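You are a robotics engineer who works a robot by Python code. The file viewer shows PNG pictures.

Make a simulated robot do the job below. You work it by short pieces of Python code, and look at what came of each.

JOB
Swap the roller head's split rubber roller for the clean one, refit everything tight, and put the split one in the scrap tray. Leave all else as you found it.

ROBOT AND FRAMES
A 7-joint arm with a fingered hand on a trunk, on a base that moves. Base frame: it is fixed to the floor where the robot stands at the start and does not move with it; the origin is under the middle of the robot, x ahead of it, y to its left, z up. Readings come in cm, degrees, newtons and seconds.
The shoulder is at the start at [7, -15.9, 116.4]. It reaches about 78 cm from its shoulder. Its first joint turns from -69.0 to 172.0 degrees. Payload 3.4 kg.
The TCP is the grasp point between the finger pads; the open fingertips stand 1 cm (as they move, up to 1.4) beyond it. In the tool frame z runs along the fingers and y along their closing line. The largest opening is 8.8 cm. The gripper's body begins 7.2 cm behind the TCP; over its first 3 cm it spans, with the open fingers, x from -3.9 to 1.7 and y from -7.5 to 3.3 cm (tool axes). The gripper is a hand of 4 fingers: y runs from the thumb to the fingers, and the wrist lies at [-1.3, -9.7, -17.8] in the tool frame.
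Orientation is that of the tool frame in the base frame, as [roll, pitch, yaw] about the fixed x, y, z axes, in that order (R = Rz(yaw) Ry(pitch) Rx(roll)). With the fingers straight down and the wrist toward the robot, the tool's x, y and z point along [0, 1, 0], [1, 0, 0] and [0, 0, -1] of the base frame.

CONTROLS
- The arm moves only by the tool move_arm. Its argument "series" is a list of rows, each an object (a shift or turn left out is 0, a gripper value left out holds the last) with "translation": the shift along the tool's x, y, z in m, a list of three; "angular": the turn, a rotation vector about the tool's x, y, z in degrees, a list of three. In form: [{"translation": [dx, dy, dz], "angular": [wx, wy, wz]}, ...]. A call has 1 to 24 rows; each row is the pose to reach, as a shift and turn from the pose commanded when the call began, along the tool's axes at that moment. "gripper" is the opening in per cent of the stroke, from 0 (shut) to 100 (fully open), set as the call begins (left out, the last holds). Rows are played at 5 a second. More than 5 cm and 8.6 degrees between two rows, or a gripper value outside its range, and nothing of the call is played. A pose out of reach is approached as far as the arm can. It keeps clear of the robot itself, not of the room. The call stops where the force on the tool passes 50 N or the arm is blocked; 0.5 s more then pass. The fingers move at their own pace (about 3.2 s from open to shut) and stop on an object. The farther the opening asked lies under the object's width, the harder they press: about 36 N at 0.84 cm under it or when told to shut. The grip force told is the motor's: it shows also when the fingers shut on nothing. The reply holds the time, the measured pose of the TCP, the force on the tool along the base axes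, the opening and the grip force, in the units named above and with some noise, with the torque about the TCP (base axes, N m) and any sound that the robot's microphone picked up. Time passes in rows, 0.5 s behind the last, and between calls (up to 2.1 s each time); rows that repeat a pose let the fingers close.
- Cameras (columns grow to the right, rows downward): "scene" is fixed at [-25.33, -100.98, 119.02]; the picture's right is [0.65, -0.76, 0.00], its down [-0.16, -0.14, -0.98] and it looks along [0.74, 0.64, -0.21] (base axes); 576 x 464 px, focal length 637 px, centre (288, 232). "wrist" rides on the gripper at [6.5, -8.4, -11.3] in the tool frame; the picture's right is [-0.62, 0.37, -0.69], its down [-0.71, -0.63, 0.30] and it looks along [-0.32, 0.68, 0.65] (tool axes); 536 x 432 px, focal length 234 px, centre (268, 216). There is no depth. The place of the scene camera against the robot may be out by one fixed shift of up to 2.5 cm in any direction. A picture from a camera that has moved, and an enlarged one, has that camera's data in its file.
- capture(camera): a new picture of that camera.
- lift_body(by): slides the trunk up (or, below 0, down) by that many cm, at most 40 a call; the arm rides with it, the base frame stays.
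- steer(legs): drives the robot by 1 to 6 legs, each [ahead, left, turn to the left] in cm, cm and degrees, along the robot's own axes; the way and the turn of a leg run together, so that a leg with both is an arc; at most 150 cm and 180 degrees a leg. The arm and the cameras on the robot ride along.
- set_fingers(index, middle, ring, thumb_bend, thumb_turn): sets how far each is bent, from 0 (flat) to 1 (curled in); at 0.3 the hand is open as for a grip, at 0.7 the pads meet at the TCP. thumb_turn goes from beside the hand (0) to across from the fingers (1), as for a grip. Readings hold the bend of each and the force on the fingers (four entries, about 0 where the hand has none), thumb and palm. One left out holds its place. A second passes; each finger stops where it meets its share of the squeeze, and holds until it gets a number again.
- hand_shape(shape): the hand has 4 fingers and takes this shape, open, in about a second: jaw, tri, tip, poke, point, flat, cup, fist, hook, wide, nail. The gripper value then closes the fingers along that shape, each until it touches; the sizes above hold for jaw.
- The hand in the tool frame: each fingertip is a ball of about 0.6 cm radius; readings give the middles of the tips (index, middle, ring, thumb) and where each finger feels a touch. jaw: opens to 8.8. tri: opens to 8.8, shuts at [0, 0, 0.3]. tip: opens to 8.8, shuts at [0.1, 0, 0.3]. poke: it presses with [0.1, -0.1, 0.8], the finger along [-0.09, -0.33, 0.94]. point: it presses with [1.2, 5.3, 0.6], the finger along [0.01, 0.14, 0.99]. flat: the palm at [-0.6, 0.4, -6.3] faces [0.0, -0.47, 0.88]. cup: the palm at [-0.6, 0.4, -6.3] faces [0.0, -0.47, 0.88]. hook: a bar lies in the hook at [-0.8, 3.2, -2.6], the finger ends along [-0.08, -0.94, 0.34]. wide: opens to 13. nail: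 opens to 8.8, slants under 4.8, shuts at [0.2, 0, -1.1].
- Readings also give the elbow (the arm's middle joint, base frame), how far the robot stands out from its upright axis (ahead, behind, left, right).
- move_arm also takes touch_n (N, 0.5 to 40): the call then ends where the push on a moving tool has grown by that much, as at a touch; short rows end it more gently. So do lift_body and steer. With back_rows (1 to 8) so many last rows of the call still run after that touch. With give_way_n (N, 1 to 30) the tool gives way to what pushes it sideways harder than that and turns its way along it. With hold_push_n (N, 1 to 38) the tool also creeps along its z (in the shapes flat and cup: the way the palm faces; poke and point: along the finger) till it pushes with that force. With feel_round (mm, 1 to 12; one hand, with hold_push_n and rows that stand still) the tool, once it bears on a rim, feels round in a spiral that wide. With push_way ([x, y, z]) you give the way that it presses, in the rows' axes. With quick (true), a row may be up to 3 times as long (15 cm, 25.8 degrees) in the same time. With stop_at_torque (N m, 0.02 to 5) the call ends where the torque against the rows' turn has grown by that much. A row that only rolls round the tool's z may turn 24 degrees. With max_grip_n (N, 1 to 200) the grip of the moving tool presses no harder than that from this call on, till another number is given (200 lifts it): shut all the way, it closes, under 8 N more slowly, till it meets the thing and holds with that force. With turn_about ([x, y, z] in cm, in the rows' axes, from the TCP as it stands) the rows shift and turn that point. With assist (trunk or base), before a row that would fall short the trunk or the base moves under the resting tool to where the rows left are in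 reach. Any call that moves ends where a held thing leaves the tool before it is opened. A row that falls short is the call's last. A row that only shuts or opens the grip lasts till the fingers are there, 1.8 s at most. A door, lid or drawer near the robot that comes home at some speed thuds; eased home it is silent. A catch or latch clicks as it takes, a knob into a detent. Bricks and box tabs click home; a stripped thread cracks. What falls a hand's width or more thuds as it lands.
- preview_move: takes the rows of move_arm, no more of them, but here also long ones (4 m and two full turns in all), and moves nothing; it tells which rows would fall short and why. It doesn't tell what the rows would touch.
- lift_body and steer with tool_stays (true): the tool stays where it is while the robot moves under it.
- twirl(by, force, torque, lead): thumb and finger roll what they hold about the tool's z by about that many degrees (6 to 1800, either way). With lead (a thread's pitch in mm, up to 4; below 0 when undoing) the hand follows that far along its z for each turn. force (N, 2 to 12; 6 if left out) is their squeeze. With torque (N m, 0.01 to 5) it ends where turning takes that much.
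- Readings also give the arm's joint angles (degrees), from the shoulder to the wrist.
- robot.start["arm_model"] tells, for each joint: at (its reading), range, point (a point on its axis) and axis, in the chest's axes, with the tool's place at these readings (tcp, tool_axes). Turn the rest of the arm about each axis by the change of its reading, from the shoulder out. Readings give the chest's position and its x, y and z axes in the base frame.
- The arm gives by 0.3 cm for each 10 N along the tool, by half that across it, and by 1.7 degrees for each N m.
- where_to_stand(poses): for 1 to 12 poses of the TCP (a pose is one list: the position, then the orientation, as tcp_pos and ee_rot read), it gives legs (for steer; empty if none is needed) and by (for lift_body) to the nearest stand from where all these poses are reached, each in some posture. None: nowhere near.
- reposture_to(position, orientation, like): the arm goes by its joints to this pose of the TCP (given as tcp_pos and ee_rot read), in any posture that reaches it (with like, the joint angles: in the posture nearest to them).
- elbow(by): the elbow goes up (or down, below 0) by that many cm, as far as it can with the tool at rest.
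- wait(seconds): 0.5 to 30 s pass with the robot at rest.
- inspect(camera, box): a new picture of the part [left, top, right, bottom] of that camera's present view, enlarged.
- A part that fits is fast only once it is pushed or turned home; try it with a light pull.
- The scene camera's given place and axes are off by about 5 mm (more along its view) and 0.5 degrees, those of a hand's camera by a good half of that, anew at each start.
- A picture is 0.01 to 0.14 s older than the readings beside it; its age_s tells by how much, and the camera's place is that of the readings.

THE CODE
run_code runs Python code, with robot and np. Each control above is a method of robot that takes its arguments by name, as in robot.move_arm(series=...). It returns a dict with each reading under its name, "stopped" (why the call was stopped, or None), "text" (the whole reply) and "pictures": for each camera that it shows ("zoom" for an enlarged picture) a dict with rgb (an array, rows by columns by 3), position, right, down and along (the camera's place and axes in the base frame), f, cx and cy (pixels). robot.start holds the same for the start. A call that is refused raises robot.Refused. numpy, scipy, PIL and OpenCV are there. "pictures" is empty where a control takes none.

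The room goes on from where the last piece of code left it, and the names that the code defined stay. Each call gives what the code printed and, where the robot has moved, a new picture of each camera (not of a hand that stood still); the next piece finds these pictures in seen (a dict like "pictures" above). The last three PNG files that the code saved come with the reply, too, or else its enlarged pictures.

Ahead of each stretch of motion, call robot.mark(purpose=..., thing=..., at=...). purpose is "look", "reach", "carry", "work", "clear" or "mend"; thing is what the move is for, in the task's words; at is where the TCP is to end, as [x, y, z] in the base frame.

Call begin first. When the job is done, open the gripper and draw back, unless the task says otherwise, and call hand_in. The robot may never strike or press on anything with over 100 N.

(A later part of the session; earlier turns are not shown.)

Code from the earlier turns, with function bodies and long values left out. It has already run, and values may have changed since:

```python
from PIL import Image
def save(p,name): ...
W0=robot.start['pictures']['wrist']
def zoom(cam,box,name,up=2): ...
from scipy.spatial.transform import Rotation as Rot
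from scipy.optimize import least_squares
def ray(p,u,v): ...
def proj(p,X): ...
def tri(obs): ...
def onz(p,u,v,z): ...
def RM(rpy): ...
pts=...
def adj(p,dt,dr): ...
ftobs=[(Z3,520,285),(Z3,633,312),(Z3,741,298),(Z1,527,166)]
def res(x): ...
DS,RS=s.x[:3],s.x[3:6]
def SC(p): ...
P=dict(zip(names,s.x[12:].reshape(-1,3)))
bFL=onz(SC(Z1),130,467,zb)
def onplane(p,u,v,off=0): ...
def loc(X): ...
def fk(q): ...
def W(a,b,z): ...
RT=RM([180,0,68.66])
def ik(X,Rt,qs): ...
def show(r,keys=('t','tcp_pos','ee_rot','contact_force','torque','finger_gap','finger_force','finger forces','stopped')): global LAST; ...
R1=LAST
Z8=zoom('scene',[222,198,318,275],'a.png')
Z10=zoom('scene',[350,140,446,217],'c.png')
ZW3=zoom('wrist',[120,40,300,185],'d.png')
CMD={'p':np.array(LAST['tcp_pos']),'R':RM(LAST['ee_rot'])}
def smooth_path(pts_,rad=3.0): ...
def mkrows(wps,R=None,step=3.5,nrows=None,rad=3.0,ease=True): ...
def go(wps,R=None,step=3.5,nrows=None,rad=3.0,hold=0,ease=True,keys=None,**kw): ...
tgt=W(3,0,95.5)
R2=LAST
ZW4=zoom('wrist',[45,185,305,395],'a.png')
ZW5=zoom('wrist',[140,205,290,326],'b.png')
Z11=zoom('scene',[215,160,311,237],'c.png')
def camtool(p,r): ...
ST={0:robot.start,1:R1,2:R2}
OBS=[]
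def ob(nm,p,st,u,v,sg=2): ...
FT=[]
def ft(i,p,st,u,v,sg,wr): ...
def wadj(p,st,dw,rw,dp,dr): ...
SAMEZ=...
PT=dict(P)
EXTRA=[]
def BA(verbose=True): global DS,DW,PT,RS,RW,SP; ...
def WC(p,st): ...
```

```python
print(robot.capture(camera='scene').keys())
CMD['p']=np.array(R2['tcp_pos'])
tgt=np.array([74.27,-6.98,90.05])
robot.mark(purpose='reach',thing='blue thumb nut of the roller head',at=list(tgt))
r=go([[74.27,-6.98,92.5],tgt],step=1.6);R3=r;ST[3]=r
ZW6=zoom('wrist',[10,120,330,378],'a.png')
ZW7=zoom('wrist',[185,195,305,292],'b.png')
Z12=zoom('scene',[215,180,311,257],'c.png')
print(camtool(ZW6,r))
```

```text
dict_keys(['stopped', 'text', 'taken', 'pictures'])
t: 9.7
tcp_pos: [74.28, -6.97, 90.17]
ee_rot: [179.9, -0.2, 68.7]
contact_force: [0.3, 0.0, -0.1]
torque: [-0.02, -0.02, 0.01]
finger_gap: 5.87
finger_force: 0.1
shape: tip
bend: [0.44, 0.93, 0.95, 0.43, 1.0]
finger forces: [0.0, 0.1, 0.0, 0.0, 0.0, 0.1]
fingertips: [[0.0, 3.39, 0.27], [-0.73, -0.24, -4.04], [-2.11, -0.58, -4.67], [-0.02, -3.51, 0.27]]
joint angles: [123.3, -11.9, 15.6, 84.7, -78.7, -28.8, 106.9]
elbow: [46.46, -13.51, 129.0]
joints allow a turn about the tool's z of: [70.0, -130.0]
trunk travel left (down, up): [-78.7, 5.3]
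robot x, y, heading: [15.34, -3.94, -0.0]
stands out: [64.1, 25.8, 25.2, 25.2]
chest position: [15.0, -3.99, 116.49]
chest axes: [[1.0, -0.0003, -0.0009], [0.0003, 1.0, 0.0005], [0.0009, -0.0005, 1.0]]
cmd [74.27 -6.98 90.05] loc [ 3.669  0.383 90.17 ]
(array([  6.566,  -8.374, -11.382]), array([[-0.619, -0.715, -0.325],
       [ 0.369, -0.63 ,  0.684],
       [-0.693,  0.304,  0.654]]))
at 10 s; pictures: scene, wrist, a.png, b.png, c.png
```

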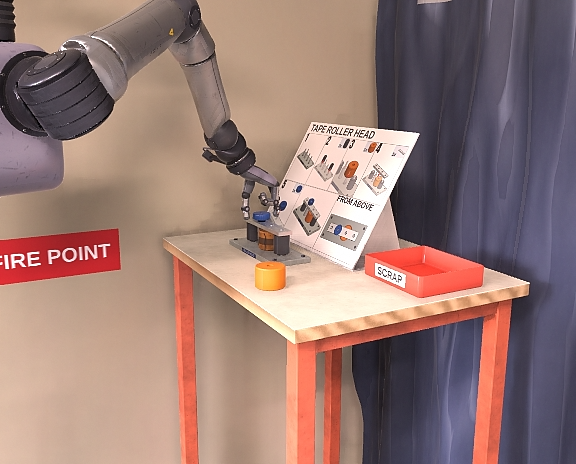

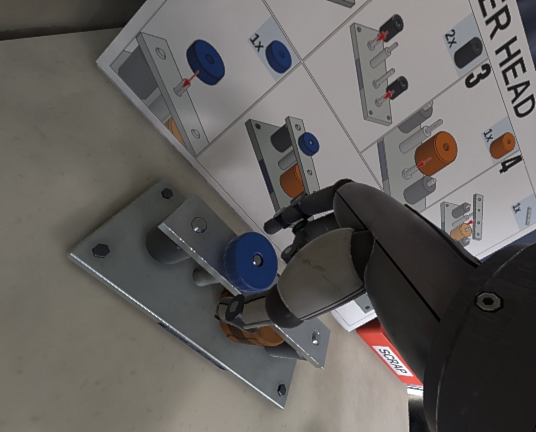

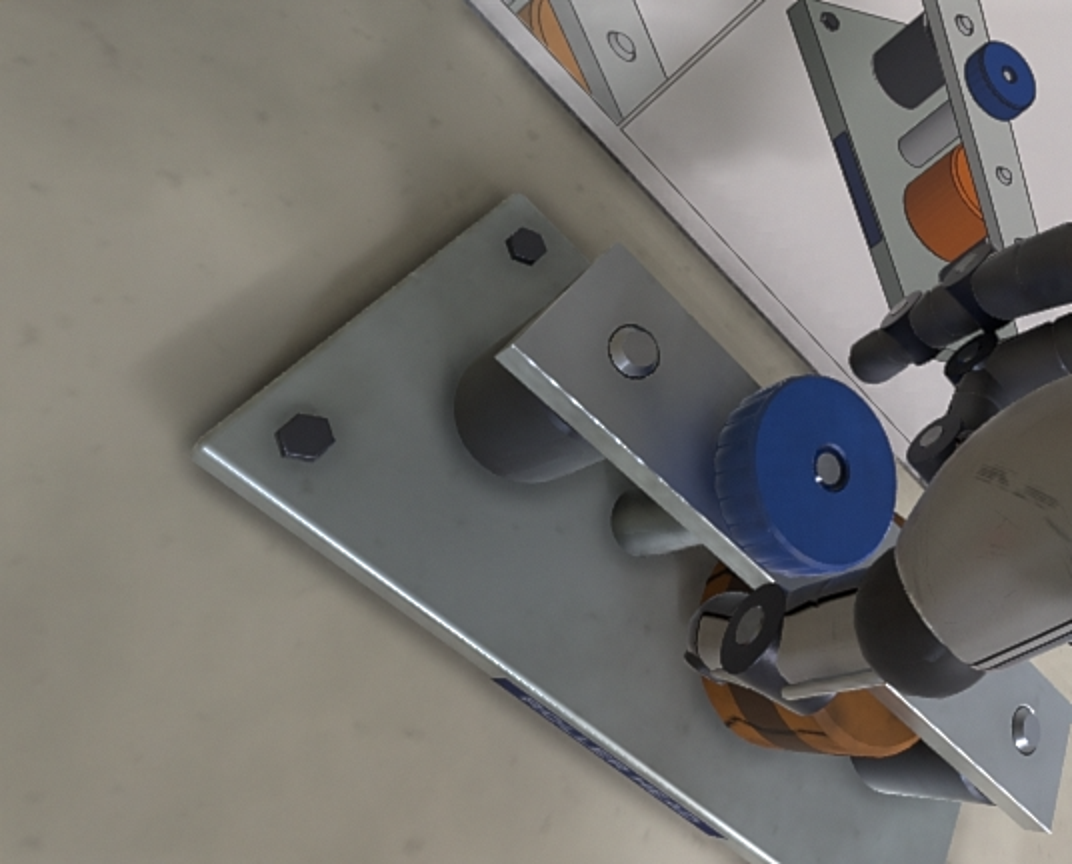

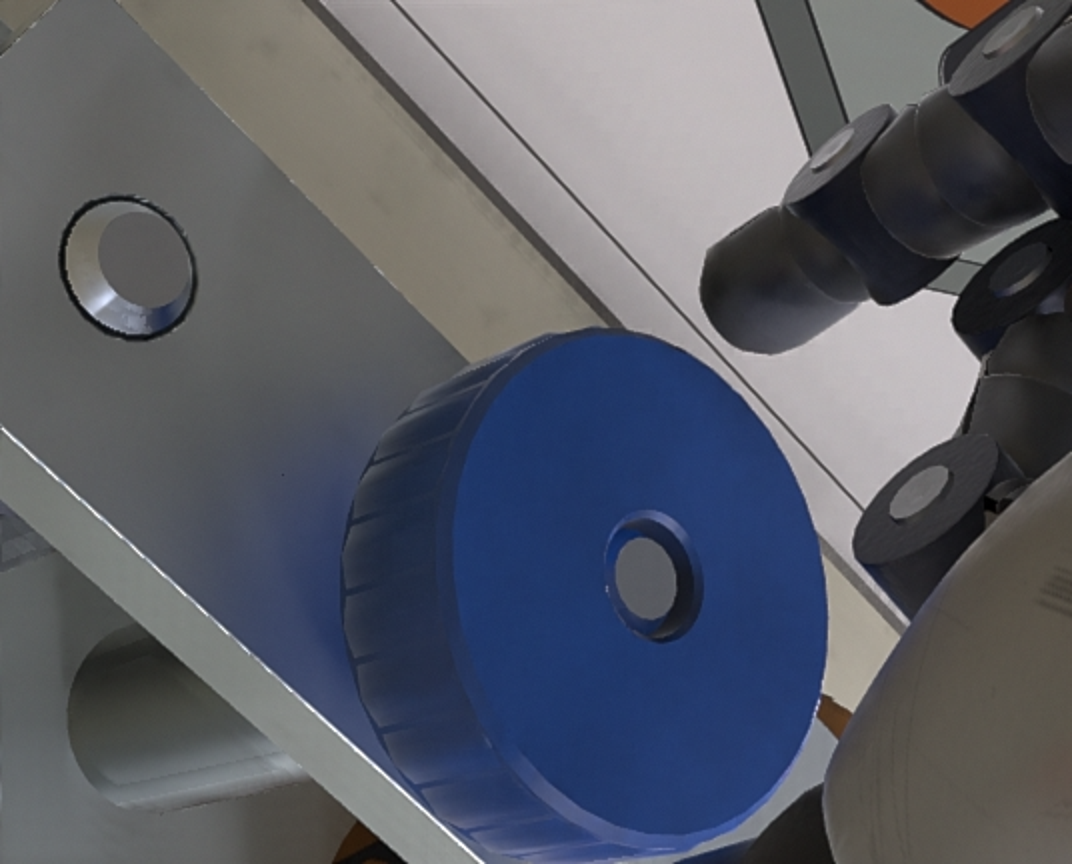

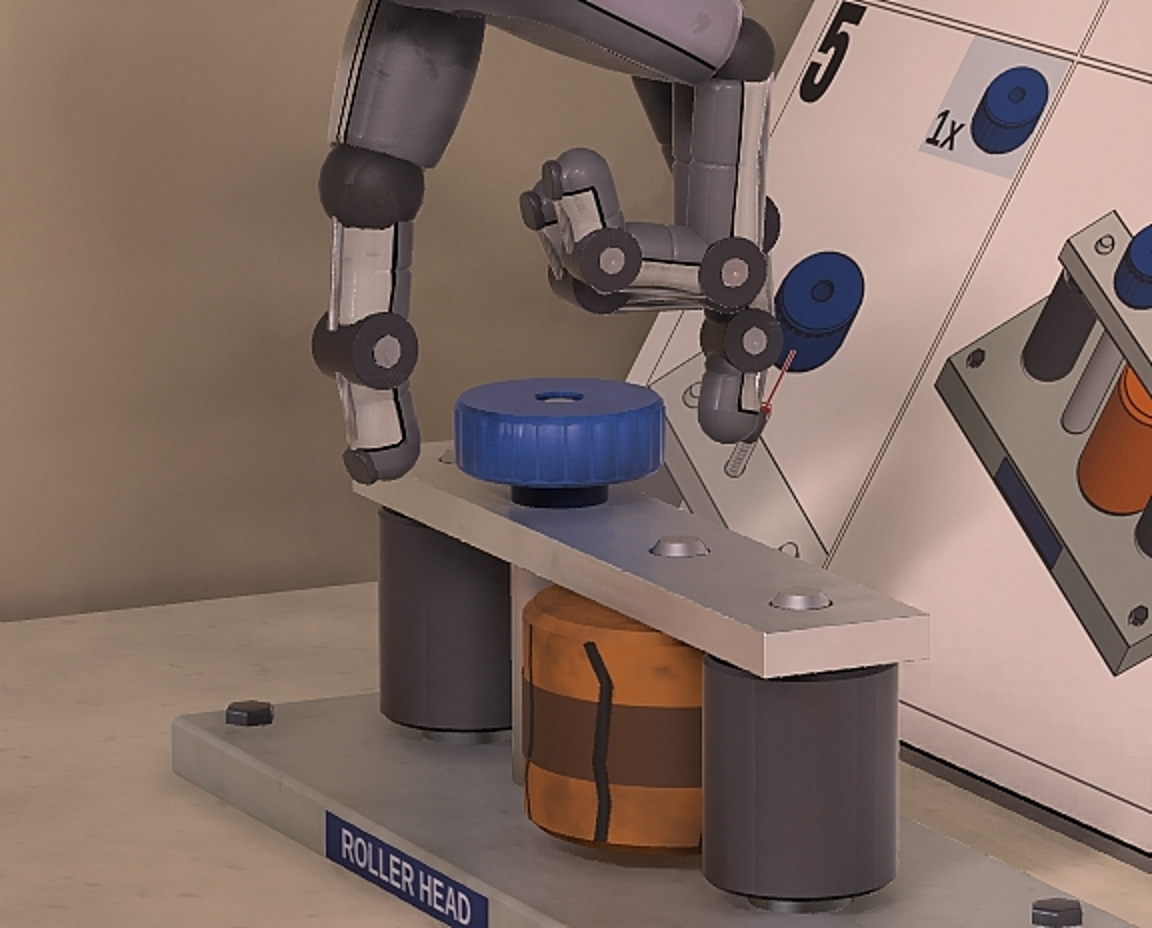

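```python
for k,u,v in[('boltFL',307,436),('boltBL',529,245),('barFL',513,344),('barFR',1050,831),('barBL',615,243),('pinR',1030,729),('holeR',1026,730)]:ob(k,ZW6,3,u,v,1.5)
for k,u,v in[('nut',654,576),('holeL',129,268),('pinL',145,260)]:ob(k,ZW7,3,u,v,2)
ft(0,Z12,3,731,411,3,False);ft(3,Z12,3,386,448,3,False);ft(0,ZW7,3,761,293,5,True)
BA();print(SP)
def intool(X,st): return RM(ST[st]['ee_rot']).T@(X-np.array(ST[st]['tcp_pos'])-SP[st][:3])
print(intool(PT['nut'],3))
ZW8=zoom('wrist',[150,35,240,108],'a.png')
```

```text
cost 37.572603390153105 cal [-0.097 -0.06  -1.068 -0.549  0.412  0.072  0.039  0.001 -0.269  0.031  0.064  0.085] 
sd [0.234 0.144 0.106 0.064 0.08  0.057 0.053 0.045 0.058 0.106 0.098 0.086]
[('pinR', 2, array([ 2.448, -4.387])), ('barBL', 3, array([ 2.281, -0.256])), ('pinR', 3, array([0.201, 3.043])), ('ft', 0, 2, True, array([ 7.379, -5.779])), ('ft', 0, 3, False, array([-6.419,  2.345]))]
barBL [77.747 -2.211 88.558] [ 9.363  1.88  88.558] [0.053 0.049 0.04 ]
barBR [ 71.577 -18.176  88.557] [-7.752  1.944 88.557] [0.128 0.108 0.04 ]
barFL [74.831 -1.083 88.56 ] [ 9.352 -1.246 88.56 ] [0.048 0.049 0.038]
barFR [ 68.77  -16.901  88.557] [-7.587 -1.134 88.557] [0.055 0.05  0.037]
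boltBL [79.772 -1.798 83.528] [10.485  3.616 83.528] [0.059 0.053 0.046]
boltBR [ 72.75  -20.078  83.524] [-9.097  3.729 83.524] [0.102 0.075 0.044]
boltFL [73.644  0.574 83.528] [10.465 -2.955 83.528] [0.051 0.053 0.043]
boltFR [ 66.619 -17.687  83.524] [-9.101 -2.851 83.524] [0.065 0.056 0.042]
card [ 73.622 -31.965  82.526] [-19.851   8.868  82.526] [0.183 0.106 0.116]
hole [ 56.243 -26.013  86.029] [-20.633  -9.486  86.029] [0.102 0.084 0.066]
holeL [75.706 -3.213 88.561] [ 7.688  0.344 88.561] [0.046 0.045 0.04 ]
holeR [ 70.823 -15.882  88.564] [-5.89   0.407 88.564] [0.056 0.052 0.038]
lab1 [ 72.508 -37.927  85.325] [-25.81   10.     85.325] [0.143 0.077 0.082]
lab2 [ 69.257 -46.344  85.325] [-34.833  10.036  85.325] [0.131 0.066 0.082]
lab3 [ 69.259 -46.34   82.967] [-34.828  10.036  82.967] [0.144 0.07  0.101]
lab4 [ 72.521 -37.929  82.932] [-25.807  10.013  82.932] [0.168 0.087 0.109]
nut [74.272 -6.952 90.468] [ 3.683  0.37  90.468] [0.043 0.042 0.042]
pinL [75.724 -3.237 88.731] [ 7.672  0.369 88.731] [0.047 0.045 0.042]
pinM [ 72.562 -11.463  88.728] [-1.141  0.418 88.728] [0.139 0.126 0.043]
pinR [ 70.787 -15.865  88.728] [-5.887  0.367 88.728] [0.051 0.048 0.04 ]
tabBR [ 90.013 -60.724  81.966] [-40.672  34.602  81.966] [0.225 0.091 0.086]
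tabFR [ 43.316 -42.853  81.965] [-41.023 -15.397  81.965] [0.083 0.075 0.085]
{0: array([-0.   ,  0.032,  0.017,  0.038, -0.018,  0.043]), 1: array([ 0.008, -0.028, -0.01 , -0.023,  0.005, -0.021]), 2: array([ 0.028, -0.019,  0.052, -0.007, -0.008,  0.041]), 3: array([-0.036,  0.014, -0.057,  0.003,  0.001, -0.055])}
[ 0.015  0.026 -0.355]
at 10 s; pictures: a.png
```

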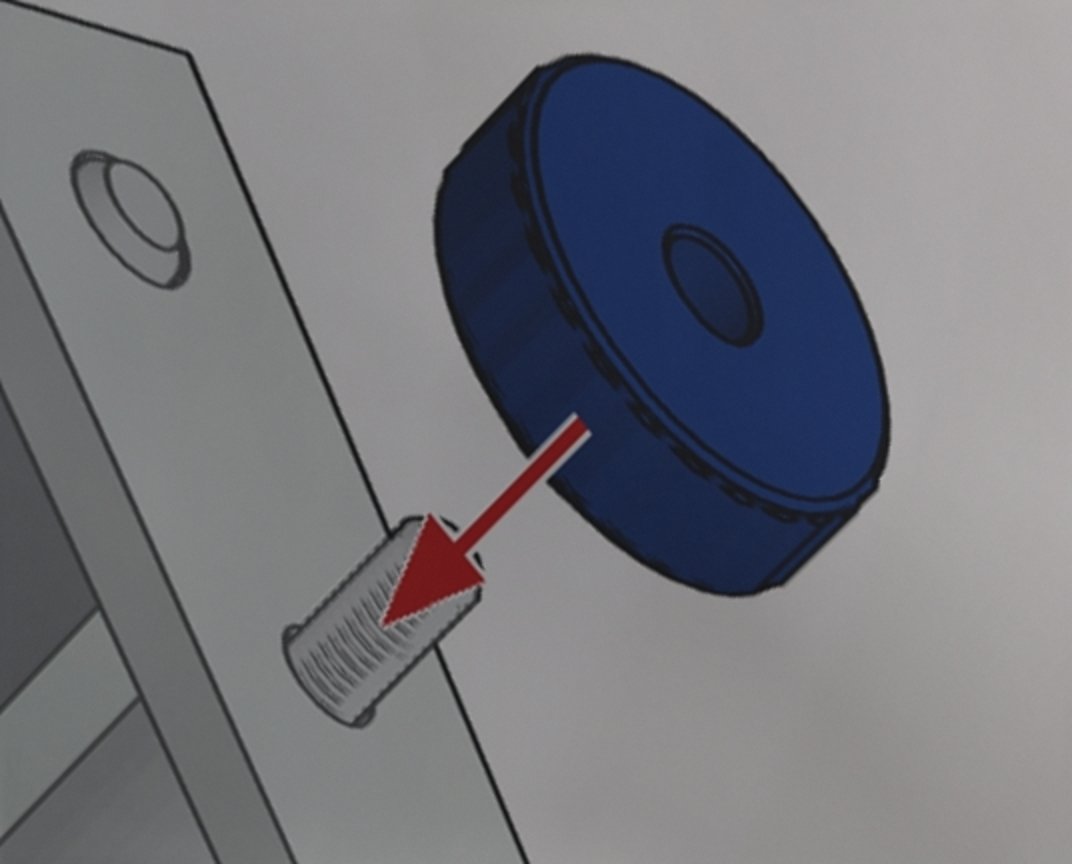

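```python
robot.mark(purpose='work',thing='blue thumb nut: unscrew it',at=[74.27,-6.98,91.5])
r=show(robot.twirl(by=-360,force=8,torque=0.8,lead=-1.25),None)
ZW9=zoom('wrist',[185,195,305,292],'b.png')
Z13=zoom('scene',[215,180,311,257],'c.png')
```

```text
t: 56.0
tcp_pos: [74.38, -7.08, 90.46]
ee_rot: [178.9, -0.2, 128.2]
contact_force: [0.8, 0.3, 0.4]
mean force: [0.23, 0.24, -0.24]
torque: [0.0, -0.03, 0.03]
finger_gap: 4.42
finger_force: 0.1
shape: tip
bend: [0.5, 0.93, 0.95, 0.51, 1.0]
finger forces: [0.1, 0.0, 0.0, 0.0, 0.1, 0.0]
fingertips: [[-0.03, 2.76, 0.37], [-0.73, -0.24, -4.04], [-2.11, -0.58, -4.67], [-0.02, -2.96, 0.25]]
joint angles: [122.8, -4.9, 5.1, 84.0, -106.0, 18.3, 80.4]
elbow: [46.84, -17.24, 129.08]
trunk travel left (down, up): [-78.7, 5.3]
robot x, y, heading: [15.34, -3.94, -0.0]
stands out: [63.9, 25.8, 25.2, 25.2]
chest position: [15.01, -4.01, 116.47]
chest axes: [[1.0, -0.0004, -0.001], [0.0004, 1.0, 0.0006], [0.001, -0.0006, 1.0]]
fingers rolled: -360.0
strokes: 5
at 56 s; pictures: scene, wrist, b.png, c.png
```

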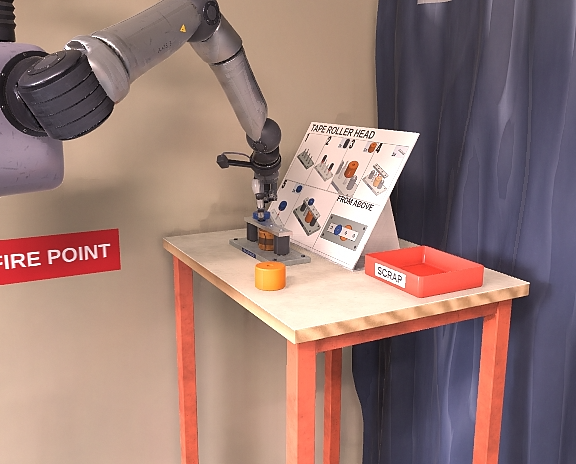

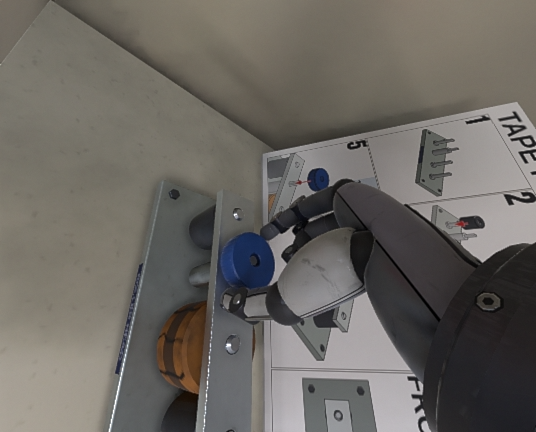

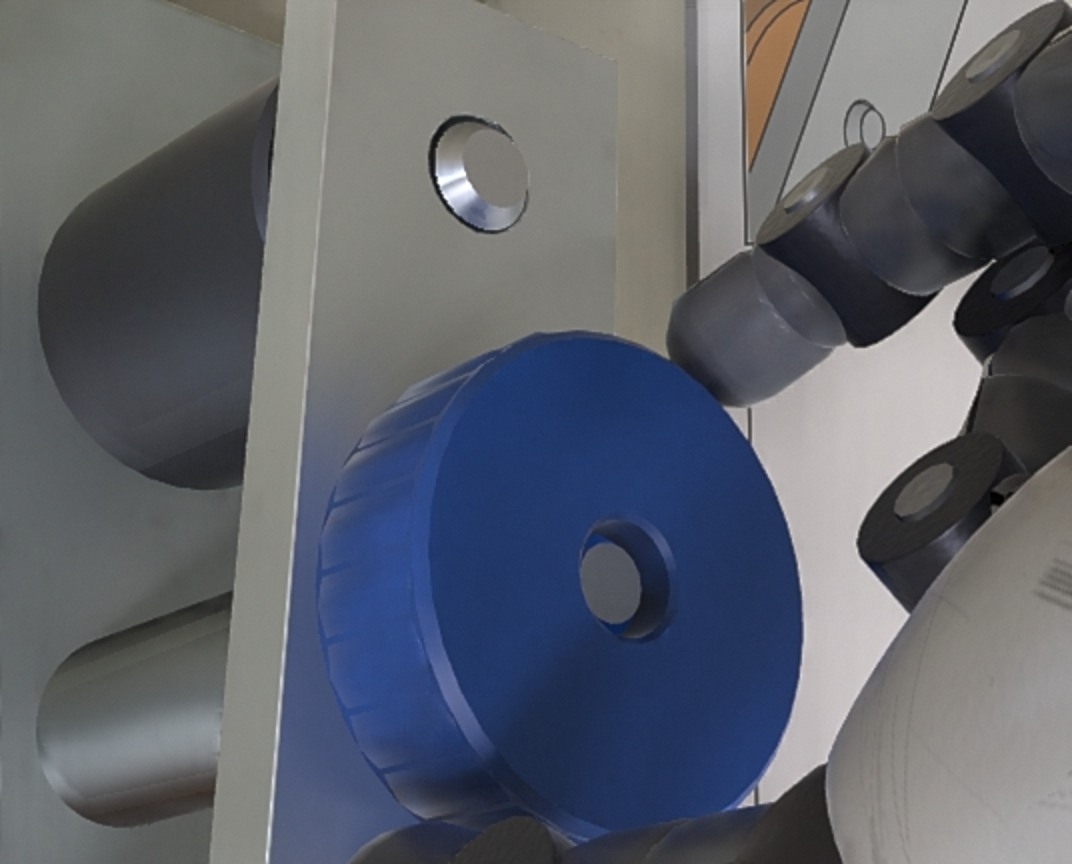

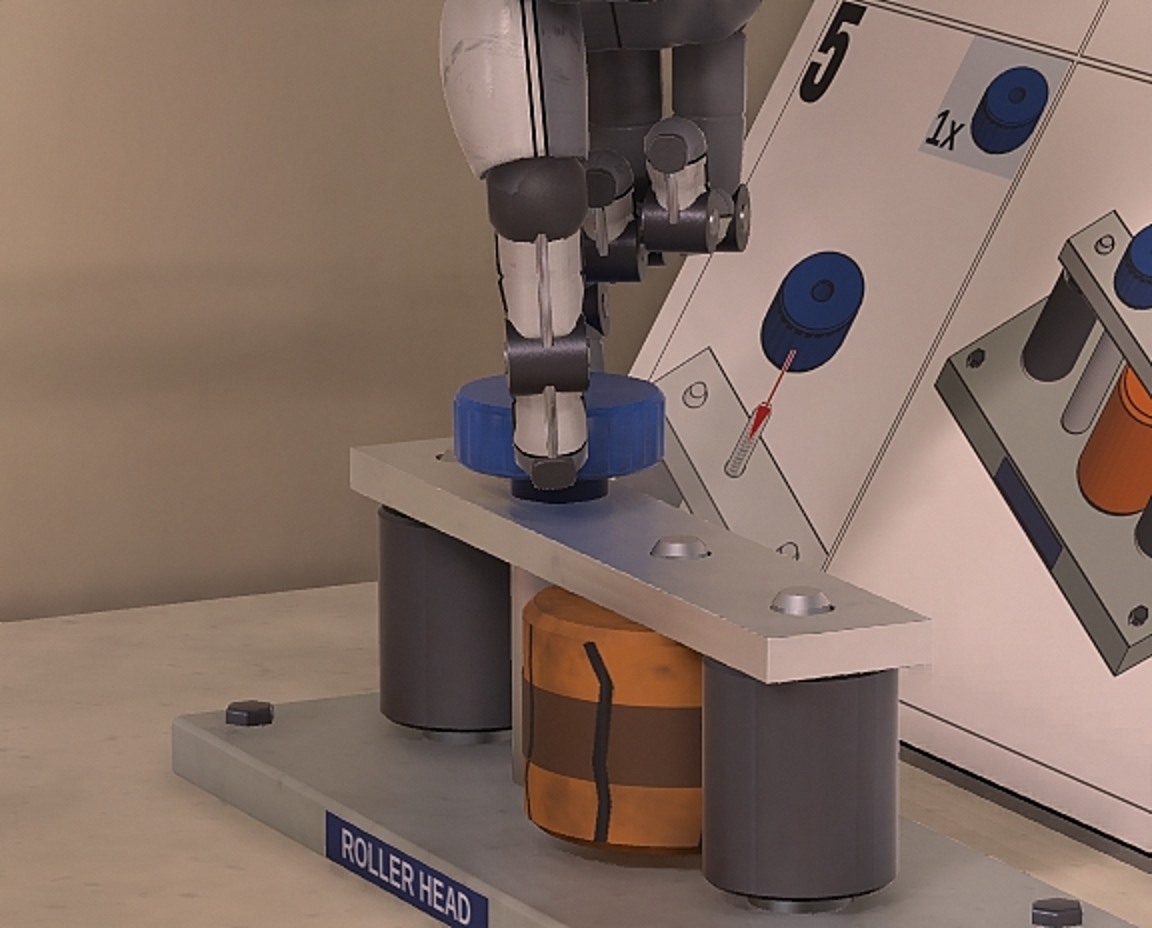

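```python
R4=LAST;ST[4]=R4
def bluemask(p):
    a=p['rgb'].astype(float);return np.clip((a[...,2]-a[...,0])/ (a.sum(-1)+1)*6,0,1)
def edges(p,cols,rows):
    a=p['rgb'].astype(float);b=(a[...,2]-a[...,0])[rows[0]:rows[1],cols[0]:cols[1]].mean(1);g=np.gradient(b)
    def pk(g):
        i=g.argmax();w=np.clip(g[max(0,i-4):i+5],0,None);return rows[0]+(np.arange(max(0,i-4),max(0,i-4)+len(w))*w).sum()/w.sum()
    return round(pk(g),1),round(pk(-g),1)
for c in[(470,480),(490,500),(625,635)]:print(edges(Z12,c,(330,500)),edges(Z13,c,(330,500)))
print(camtool(ZW9,R4))
ZW10=zoom('wrist',[70,170,395,432],'a.png')
```

```text
(np.float64(386.9), np.float64(477.1)) (np.float64(380.1), np.float64(470.1))
(np.float64(382.0), np.float64(481.5)) (np.float64(375.5), np.float64(474.9))
(np.float64(409.8), np.float64(479.4)) (np.float64(403.1), np.float64(472.4))
(array([  6.547,  -8.33 , -11.269]), array([[-0.622, -0.713, -0.324],
       [ 0.368, -0.63 ,  0.684],
       [-0.692,  0.306,  0.654]]))
at 56 s; pictures: a.png
```

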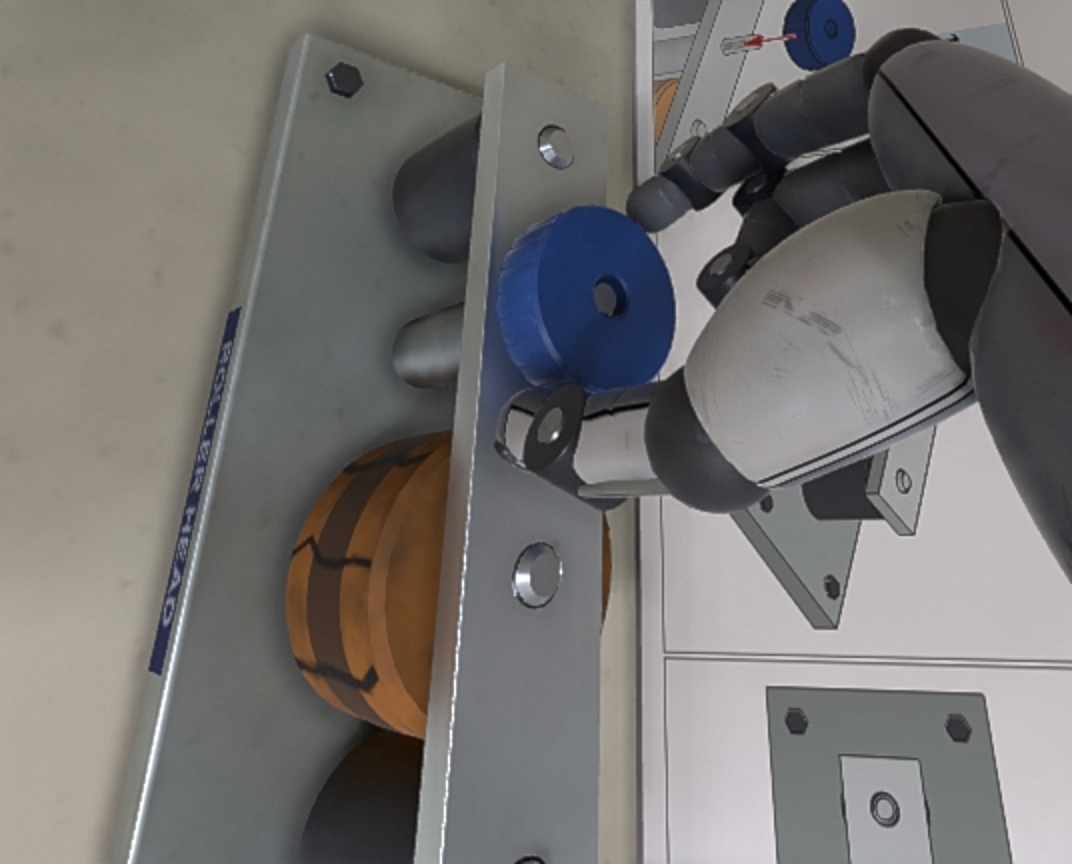

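```python
for k,u,v in[('boltFL',346,77),('pinM',544,576)]:ob(k,ZW10,4,u,v,1.5)
ob('pinL',ZW9,4,495,168,2);ob('nut4',ZW9,4,629,580,2);PT['nut4']=PT['nut']+[0,0,.125]
ob('stud',ZW9,4,611,582,2);ob('stud',ZW7,3,646,578,2);ob('stud',ZW5,2,495,412,1.5);PT['stud']=PT['nut']-[0,0,.1]
EXTRA.append(lambda Q:(Q['nut4']-Q['nut']-[0,0,.125])/0.01)
ft(0,ZW9,4,728,345,5,True)
BA();print(SP);print(intool(PT['nut4'],4),intool(PT['nut'],3))
```

```text
cost 40.17435650447467 cal [-0.076 -0.019 -1.078 -0.55   0.406  0.058  0.024  0.013 -0.283  0.056  0.065  0.1  ] 
sd [0.234 0.138 0.104 0.061 0.077 0.055 0.048 0.04  0.052 0.099 0.096 0.084]
[('pinR', 2, array([ 2.523, -4.386])), ('barBL', 3, array([ 2.322, -0.238])), ('pinR', 3, array([0.483, 3.108])), ('ft', 0, 2, True, array([ 5.548, -6.418])), ('ft', 0, 3, False, array([-7.009,  2.604]))]
barBL [77.751 -2.243 88.571] [ 9.335  1.895 88.571] [0.046 0.042 0.039]
barBR [ 71.572 -18.203  88.57 ] [-7.779  1.95  88.57 ] [0.125 0.106 0.039]
barFL [74.835 -1.115 88.573] [ 9.325 -1.231 88.573] [0.04  0.041 0.036]
barFR [ 68.766 -16.932  88.57 ] [-7.616 -1.127 88.57 ] [0.048 0.046 0.036]
boltBL [79.772 -1.829 83.543] [10.456  3.627 83.543] [0.052 0.046 0.044]
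boltBR [ 72.739 -20.11   83.54 ] [-9.13   3.731 83.54 ] [0.097 0.072 0.043]
boltFL [73.647  0.546 83.543] [10.439 -2.942 83.543] [0.041 0.044 0.041]
boltFR [ 66.613 -17.717  83.54 ] [-9.131 -2.846 83.54 ] [0.058 0.052 0.04 ]
card [ 73.599 -31.996  82.547] [-19.889   8.858  82.547] [0.18  0.104 0.115]
hole [ 56.24  -26.038  86.044] [-20.657  -9.48   86.044] [0.099 0.081 0.065]
holeL [75.709 -3.244 88.574] [ 7.659  0.358 88.574] [0.038 0.037 0.039]
holeR [ 70.819 -15.91   88.576] [-5.917  0.414 88.576] [0.05  0.049 0.036]
lab1 [ 72.484 -37.954  85.345] [-25.844   9.988  85.345] [0.141 0.075 0.081]
lab2 [ 69.235 -46.365  85.345] [-34.861  10.023  85.345] [0.129 0.064 0.081]
lab3 [ 69.236 -46.362  82.989] [-34.857  10.022  82.989] [0.141 0.068 0.1  ]
lab4 [ 72.497 -37.957  82.953] [-25.841  10.001  82.953] [0.165 0.085 0.108]
nut [74.276 -6.993 90.47 ] [ 3.647  0.388 90.47 ] [0.035 0.032 0.038]
nut4 [74.274 -6.995 90.593] [ 3.644  0.387 90.593] [0.036 0.032 0.039]
pinL [75.723 -3.262 88.757] [ 7.648  0.378 88.757] [0.037 0.036 0.036]
pinM [ 72.516 -11.54   88.753] [-1.23   0.404 88.753] [0.043 0.037 0.036]
pinR [ 70.783 -15.892  88.752] [-5.914  0.373 88.752] [0.045 0.044 0.035]
stud [74.266 -6.974 90.404] [ 3.661  0.372 90.404] [0.038 0.033 0.045]
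tabBR [ 89.969 -60.741  81.987] [-40.703  34.568  81.987] [0.22  0.09  0.085]
tabFR [ 43.309 -42.871  81.986] [-41.042 -15.396  81.986] [0.081 0.073 0.084]
{0: array([ 0.002,  0.032,  0.019,  0.042, -0.024,  0.047]), 1: array([ 0.008, -0.027, -0.009, -0.023,  0.007, -0.017]), 2: array([ 0.031, -0.033,  0.06 , -0.003, -0.011,  0.039]), 3: array([-0.033,  0.003, -0.054,  0.   , -0.002, -0.063]), 4: array([-0.007,  0.025, -0.015, -0.013,  0.007,  0.002])}
[ 0.109 -0.037 -0.148] [-0.012  0.037 -0.354]
at 56 s; pictures: none, as the robot has not moved
```

```python
def sync(r=None):
    r=r or LAST;CMD['p']=np.array(r['tcp_pos']);CMD['R']=RM(r['ee_rot'])
sync()
robot.mark(purpose='work',thing='blue thumb nut: unscrew it',at=[74.28,-6.99,91.5])
r=go([[74.29,-7.0,90.28]],RM([180,0,128.2]),keys=('tcp_pos','ee_rot','contact_force'))
r=show(robot.twirl(by=-1800,force=6,lead=-1.25),None)
ZW11=zoom('wrist',[185,195,305,292],'b.png')
Z14=zoom('scene',[215,180,311,257],'c.png')
for c in[(470,480),(490,500),(625,635)]:print(edges(Z14,c,(280,500)))
```

```text
{'tcp_pos': [74.3, -6.8, 90.32], 'ee_rot': [179.8, -0.4, 128.0], 'contact_force': [0.0, -0.1, 0.5]}
cmd [74.29 -7.   90.28] loc [ 3.835  0.34  90.32 ]
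t: 131.6
tcp_pos: [74.26, -6.96, 90.45]
ee_rot: [-179.1, -1.6, 178.1]
contact_force: [0.6, 0.1, -0.4]
mean force: [-0.23, 0.12, -0.3]
torque: [0.02, 0.01, 0.01]
finger_gap: 4.29
finger_force: 0.0
shape: tip
bend: [0.5, 0.93, 0.95, 0.52, 1.0]
finger forces: [0.0, 0.0, 0.0, 0.0, 0.0, 0.1]
fingertips: [[0.04, 2.63, 0.27], [-0.73, -0.24, -4.04], [-2.11, -0.58, -4.67], [-0.02, -2.96, 0.25]]
joint angles: [87.2, 21.1, 76.7, 49.7, -47.0, -63.6, -72.0]
elbow: [49.14, -27.27, 114.68]
trunk travel left (down, up): [-78.7, 5.3]
robot x, y, heading: [15.34, -3.94, -0.0]
stands out: [65.2, 25.8, 25.2, 30.4]
chest position: [15.03, -4.04, 116.52]
chest axes: [[1.0, -0.0003, -0.0011], [0.0003, 1.0, 0.0009], [0.0011, -0.0009, 1.0]]
fingers rolled: -530.0
strokes: 6
(np.float64(369.7), np.float64(461.0))
(np.float64(365.9), np.float64(465.0))
(np.float64(366.3), np.float64(463.3))
at 132 s; pictures: scene, wrist, b.png, c.png
```

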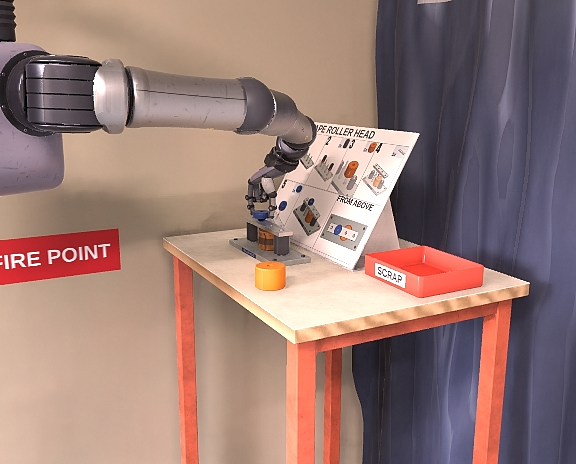

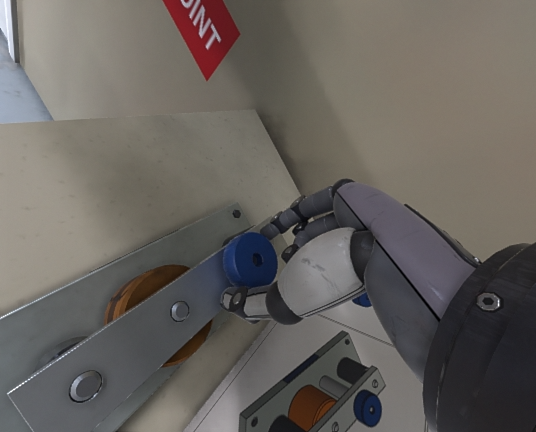

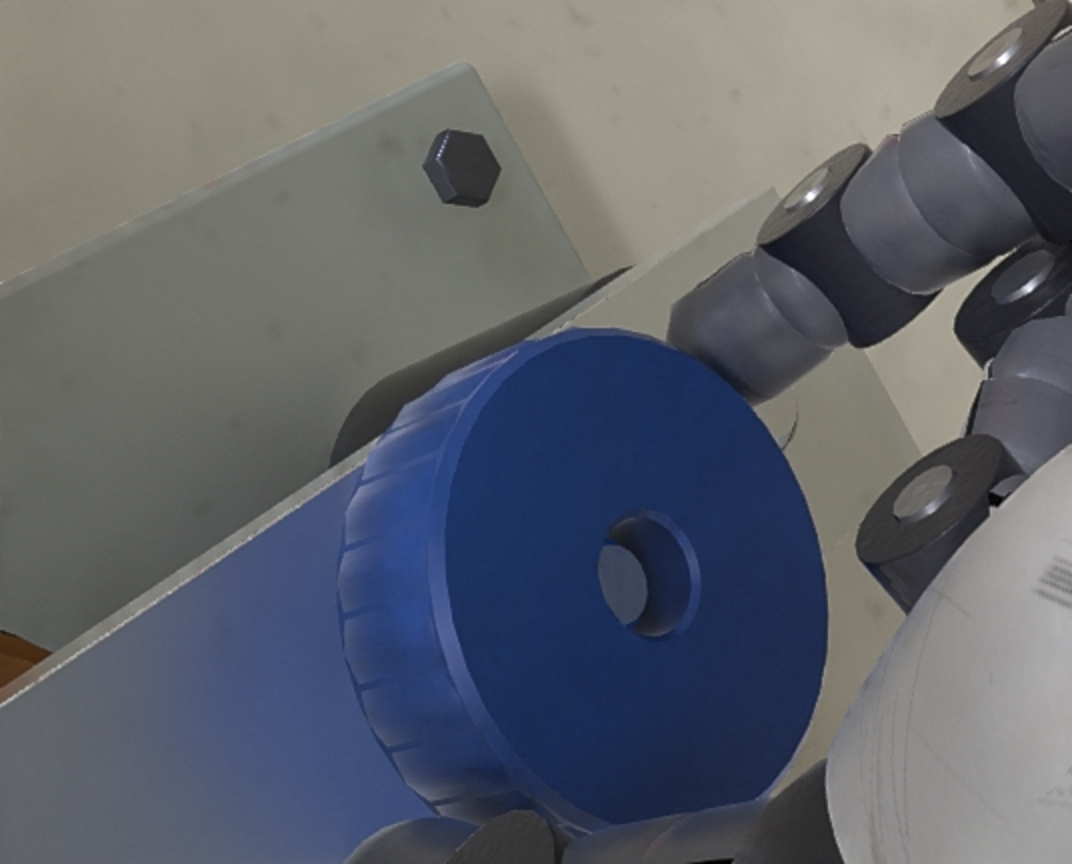

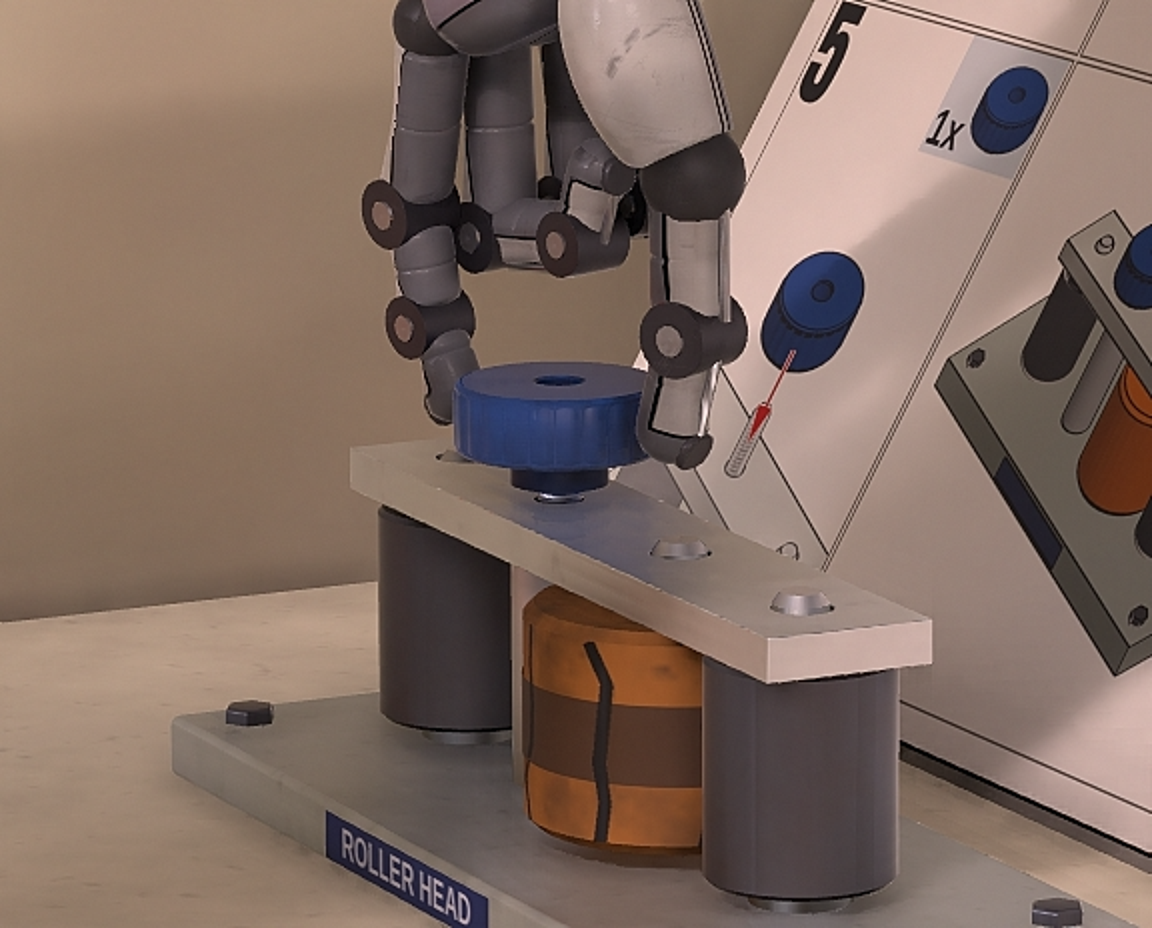

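```python
R5=LAST;ST[5]=R5
def pv(t=(0,0,0),a=(0,0,0)): return robot.preview_move(series=[{'translation':[x/100 for x in t],'angular':list(a)}])
r=pv();print(r)
print(np.array(R5['tcp_pos'])+np.array(R5['fingertips'])@RM(R5['ee_rot']).T)
print(pv((0,0,-20))['text']);print(pv((0,0,-200))['text'])
for a in(120,150,180,200):print(a,pv(a=(0,0,a))['text'])
```

```text
{'stopped': None, 'text': 'every row is in reach\nfingertips at the last pose, as now bent (base frame): [[74.3, -4.3, 90.1], [75.0, -7.3, 94.4], [76.4, -7.6, 95.1], [74.1, -9.9, 90.2]]', 'every row is in reach': '', 'fingertips at the last pose, as now bent (base frame)': [[74.3, -4.3, 90.1], [75.0, -7.3, 94.4], [76.4, -7.6, 95.1], [74.1, -9.9, 90.2]], 'pictures': {}}
[[74.298 -4.334 90.14 ]
 [75.096 -7.164 94.471]
 [76.482 -7.541 95.068]
 [74.176 -9.922 90.246]]
every row is in reach
fingertips at the last pose, as now bent (base frame): [[74.8, -4.0, 110.1], [75.5, -7.0, 114.4], [76.9, -7.3, 115.1], [74.6, -9.6, 110.2]]
Traceback (most recent call last):
  File "code23", line 6, in <module>
    print(pv((0,0,-20))['text']);print(pv((0,0,-200))['text'])
                                       ~~^^^^^^^^^^^^
  File "code23", line 3, in pv
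    def pv(t=(0,0,0),a=(0,0,0)): return robot.preview_move(series=[{'translation':[x/100 for x in t],'angular':list(a)}])
                                        ~~~~~~~~~~~~~~~~~~^^^^^^^^^^^^^^^^^^^^^^^^^^^^^^^^^^^^^^^^^^^^^^^^^^^^^^^^^^^^^^^
Refused: -2.0 is not a number from -1.5 to 1.5
at 132 s; pictures: scene, wrist
```

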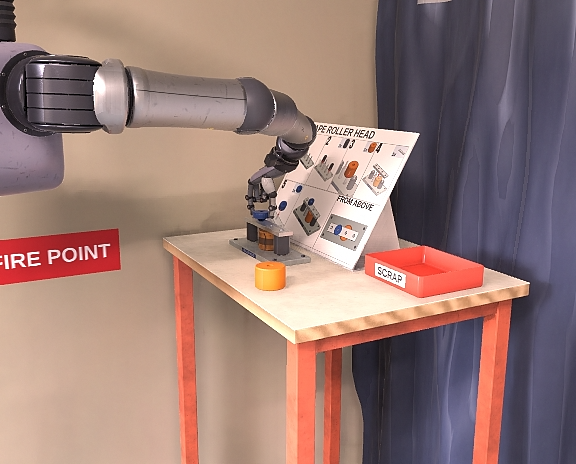

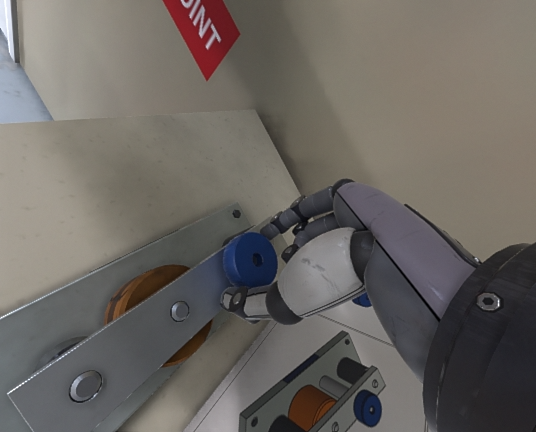

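```python
import time
for a in(120,150,175):
    t0=time.time();print(a,pv(a=(0,0,a))['text'],time.time()-t0)
ob('boltFL',ZW11,5,470,167,2);ob('nut5',ZW11,5,649,574,2);PT['nut5']=PT['nut']+[0,0,.305]
EXTRA.append(lambda Q:(Q['nut5']-Q['nut']-[0,0,.305])/0.01)
BA(False);print(SP[5],PT['nut'],intool(PT['nut5'],5),camtool(ZW11,R5)[0])
c=np.array(R5['chest position']);q=np.array(R5['joint angles'])
for y in range(178,-20,-15):
    q,e=ik(np.array([74.28,-6.98,90.5])-c,RM([180,0,y]),q);print(y,q.round(0),round(e,2))
```

```text
120 every row is in reach
fingertips at the last pose, as now bent (base frame): [[76.5, -8.4, 90.1], [73.7, -7.4, 94.5], [72.7, -8.4, 95.2], [71.7, -5.5, 90.2]] 0.1315317153930664
150 every row is in reach
fingertips at the last pose, as now bent (base frame): [[75.5, -9.4, 90.2], [73.6, -7.0, 94.5], [72.2, -7.4, 95.2], [72.8, -4.5, 90.2]] 0.14219260215759277
175 every row is in reach
fingertips at the last pose, as now bent (base frame): [[74.4, -9.7, 90.2], [73.6, -6.7, 94.5], [72.2, -6.5, 95.2], [74.0, -4.1, 90.1]] 0.1587810516357422
cost 40.38492865893185 cal [-0.068 -0.006 -1.086 -0.556  0.398  0.055  0.022  0.016 -0.275  0.039  0.073  0.095] 
sd [0.233 0.135 0.103 0.056 0.073 0.054 0.046 0.038 0.047 0.088 0.091 0.081]
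[('pinR', 2, array([ 2.55 , -4.398])), ('barBL', 3, array([ 2.317, -0.241])), ('pinR', 3, array([0.515, 3.102])), ('ft', 0, 2, True, array([ 5.73 , -6.016])), ('ft', 0, 3, False, array([-7.134,  2.576]))]
[-0.013  0.002 -0.001  0.006  0.008  0.008] [74.285 -6.99  90.469] [-0.03  -0.035 -0.326] [  6.552  -8.531 -11.419]
178 [ 87.  23.  77.  52. -47. -61. -73.] 0.0
163 [ 91.  28.  72.  65. -51. -47. -53.] 0.0
148 [ 97.  30.  62.  74. -57. -34. -30.] 0.0
133 [108.  25.  45.  81. -63. -21.  -2.] 0.0
118 [112.  22.  40.  86. -93. -21.  44.] 0.0
103 [ 110.   22.   45.   89. -110.  -33.   72.] 0.0
88 [ 106.   21.   52.   89. -116.  -48.   86.] 0.0
73 [ 100.   21.   61.   86. -119.  -63.   96.] 0.0
58 [  98.   16.   63.   81. -116.  -73.  106.] 0.0
43 [ 100.    9.   58.   73. -107.  -78.  116.] 0.0
28 [100.   2.  54.  63. -97. -83. 124.] 0.0
13 [ 98.  -4.  50.  50. -87. -88. 129.] 0.0
-2 [ 93. -12.  46.  31. -78. -95. 131.] 0.01
-17 [  86.  -18.   45.   12.  -74. -103.  133.] 1.19
at 132 s; pictures: scene, wrist
```

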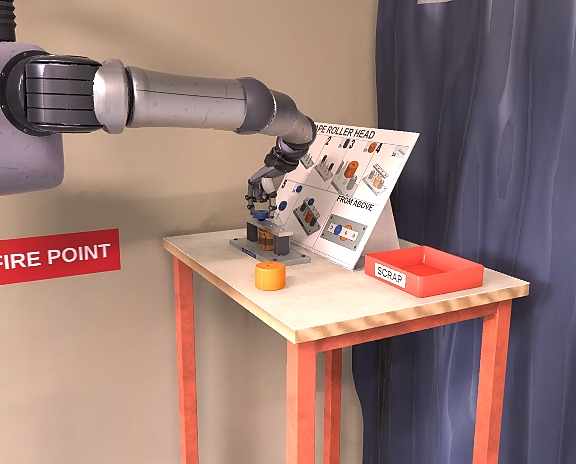

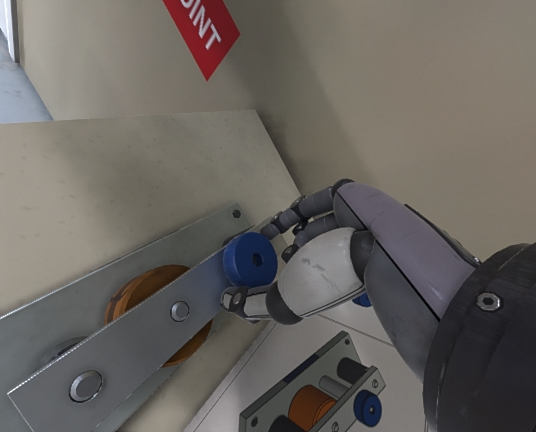

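```python
NX=np.array([74.285,-6.99])
def nutz(name=None):
    r=robot.inspect(camera='scene',box=[215,180,311,257]);p=r['pictures']['zoom']
    im=Image.fromarray(np.asarray(p['rgb']).astype(np.uint8));im=im.resize((im.width*2,im.height*2),Image.BICUBIC)
    if name: im.save(name)
    q={'rgb':np.array(im)}
    return [edges(q,c,(250,500)) for c in[(470,480),(490,500),(555,565),(625,635)]]
print([edges(Z12,c,(250,500)) for c in[(470,480),(490,500),(555,565),(625,635)]])
K=('t','tcp_pos','ee_rot','contact_force','torque','finger_gap','finger_force','finger forces','fingertips','joint angles','stopped')
sync()
robot.mark(purpose='work',thing='blue thumb nut: unscrew it',at=[74.28,-6.99,91.5])
zc=90.46
r=go([[*NX,zc]],RM([180,0,28]),nrows=23,gripper=56,keys=K)
Z15=zoom('scene',[215,180,311,257],'a.png');ZW12=zoom('wrist',[185,195,305,292],'b.png');R6=r
```

```text
[(np.float64(386.9), np.float64(477.1)), (np.float64(382.0), np.float64(481.5)), (np.float64(416.0), np.float64(396.7)), (np.float64(409.8), np.float64(479.4))]
{'t': 136.6, 'tcp_pos': [74.22, -6.96, 90.46], 'ee_rot': [-179.7, -0.1, 28.2], 'contact_force': [-0.3, 0.1, 0.3], 'torque': [0.01, 0.01, -0.03], 'finger_gap': 4.96, 'finger_force': 0.1, 'finger forces': [0.0, 0.0, 0.0, 0.0, 0.0, 0.0], 'fingertips': [[0.02, 3.05, 0.26], [-0.73, -0.24, -4.04], [-2.11, -0.58, -4.67], [0.01, -3.14, 0.36]], 'joint angles': [113.2, -13.6, 23.0, 64.0, -62.3, -63.4, 120.1], 'stopped': None}
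cmd [74.285 -6.99  90.46 ] loc [ 3.657  0.324 90.46 ]
at 137 s; pictures: scene, wrist, a.png, b.png
```

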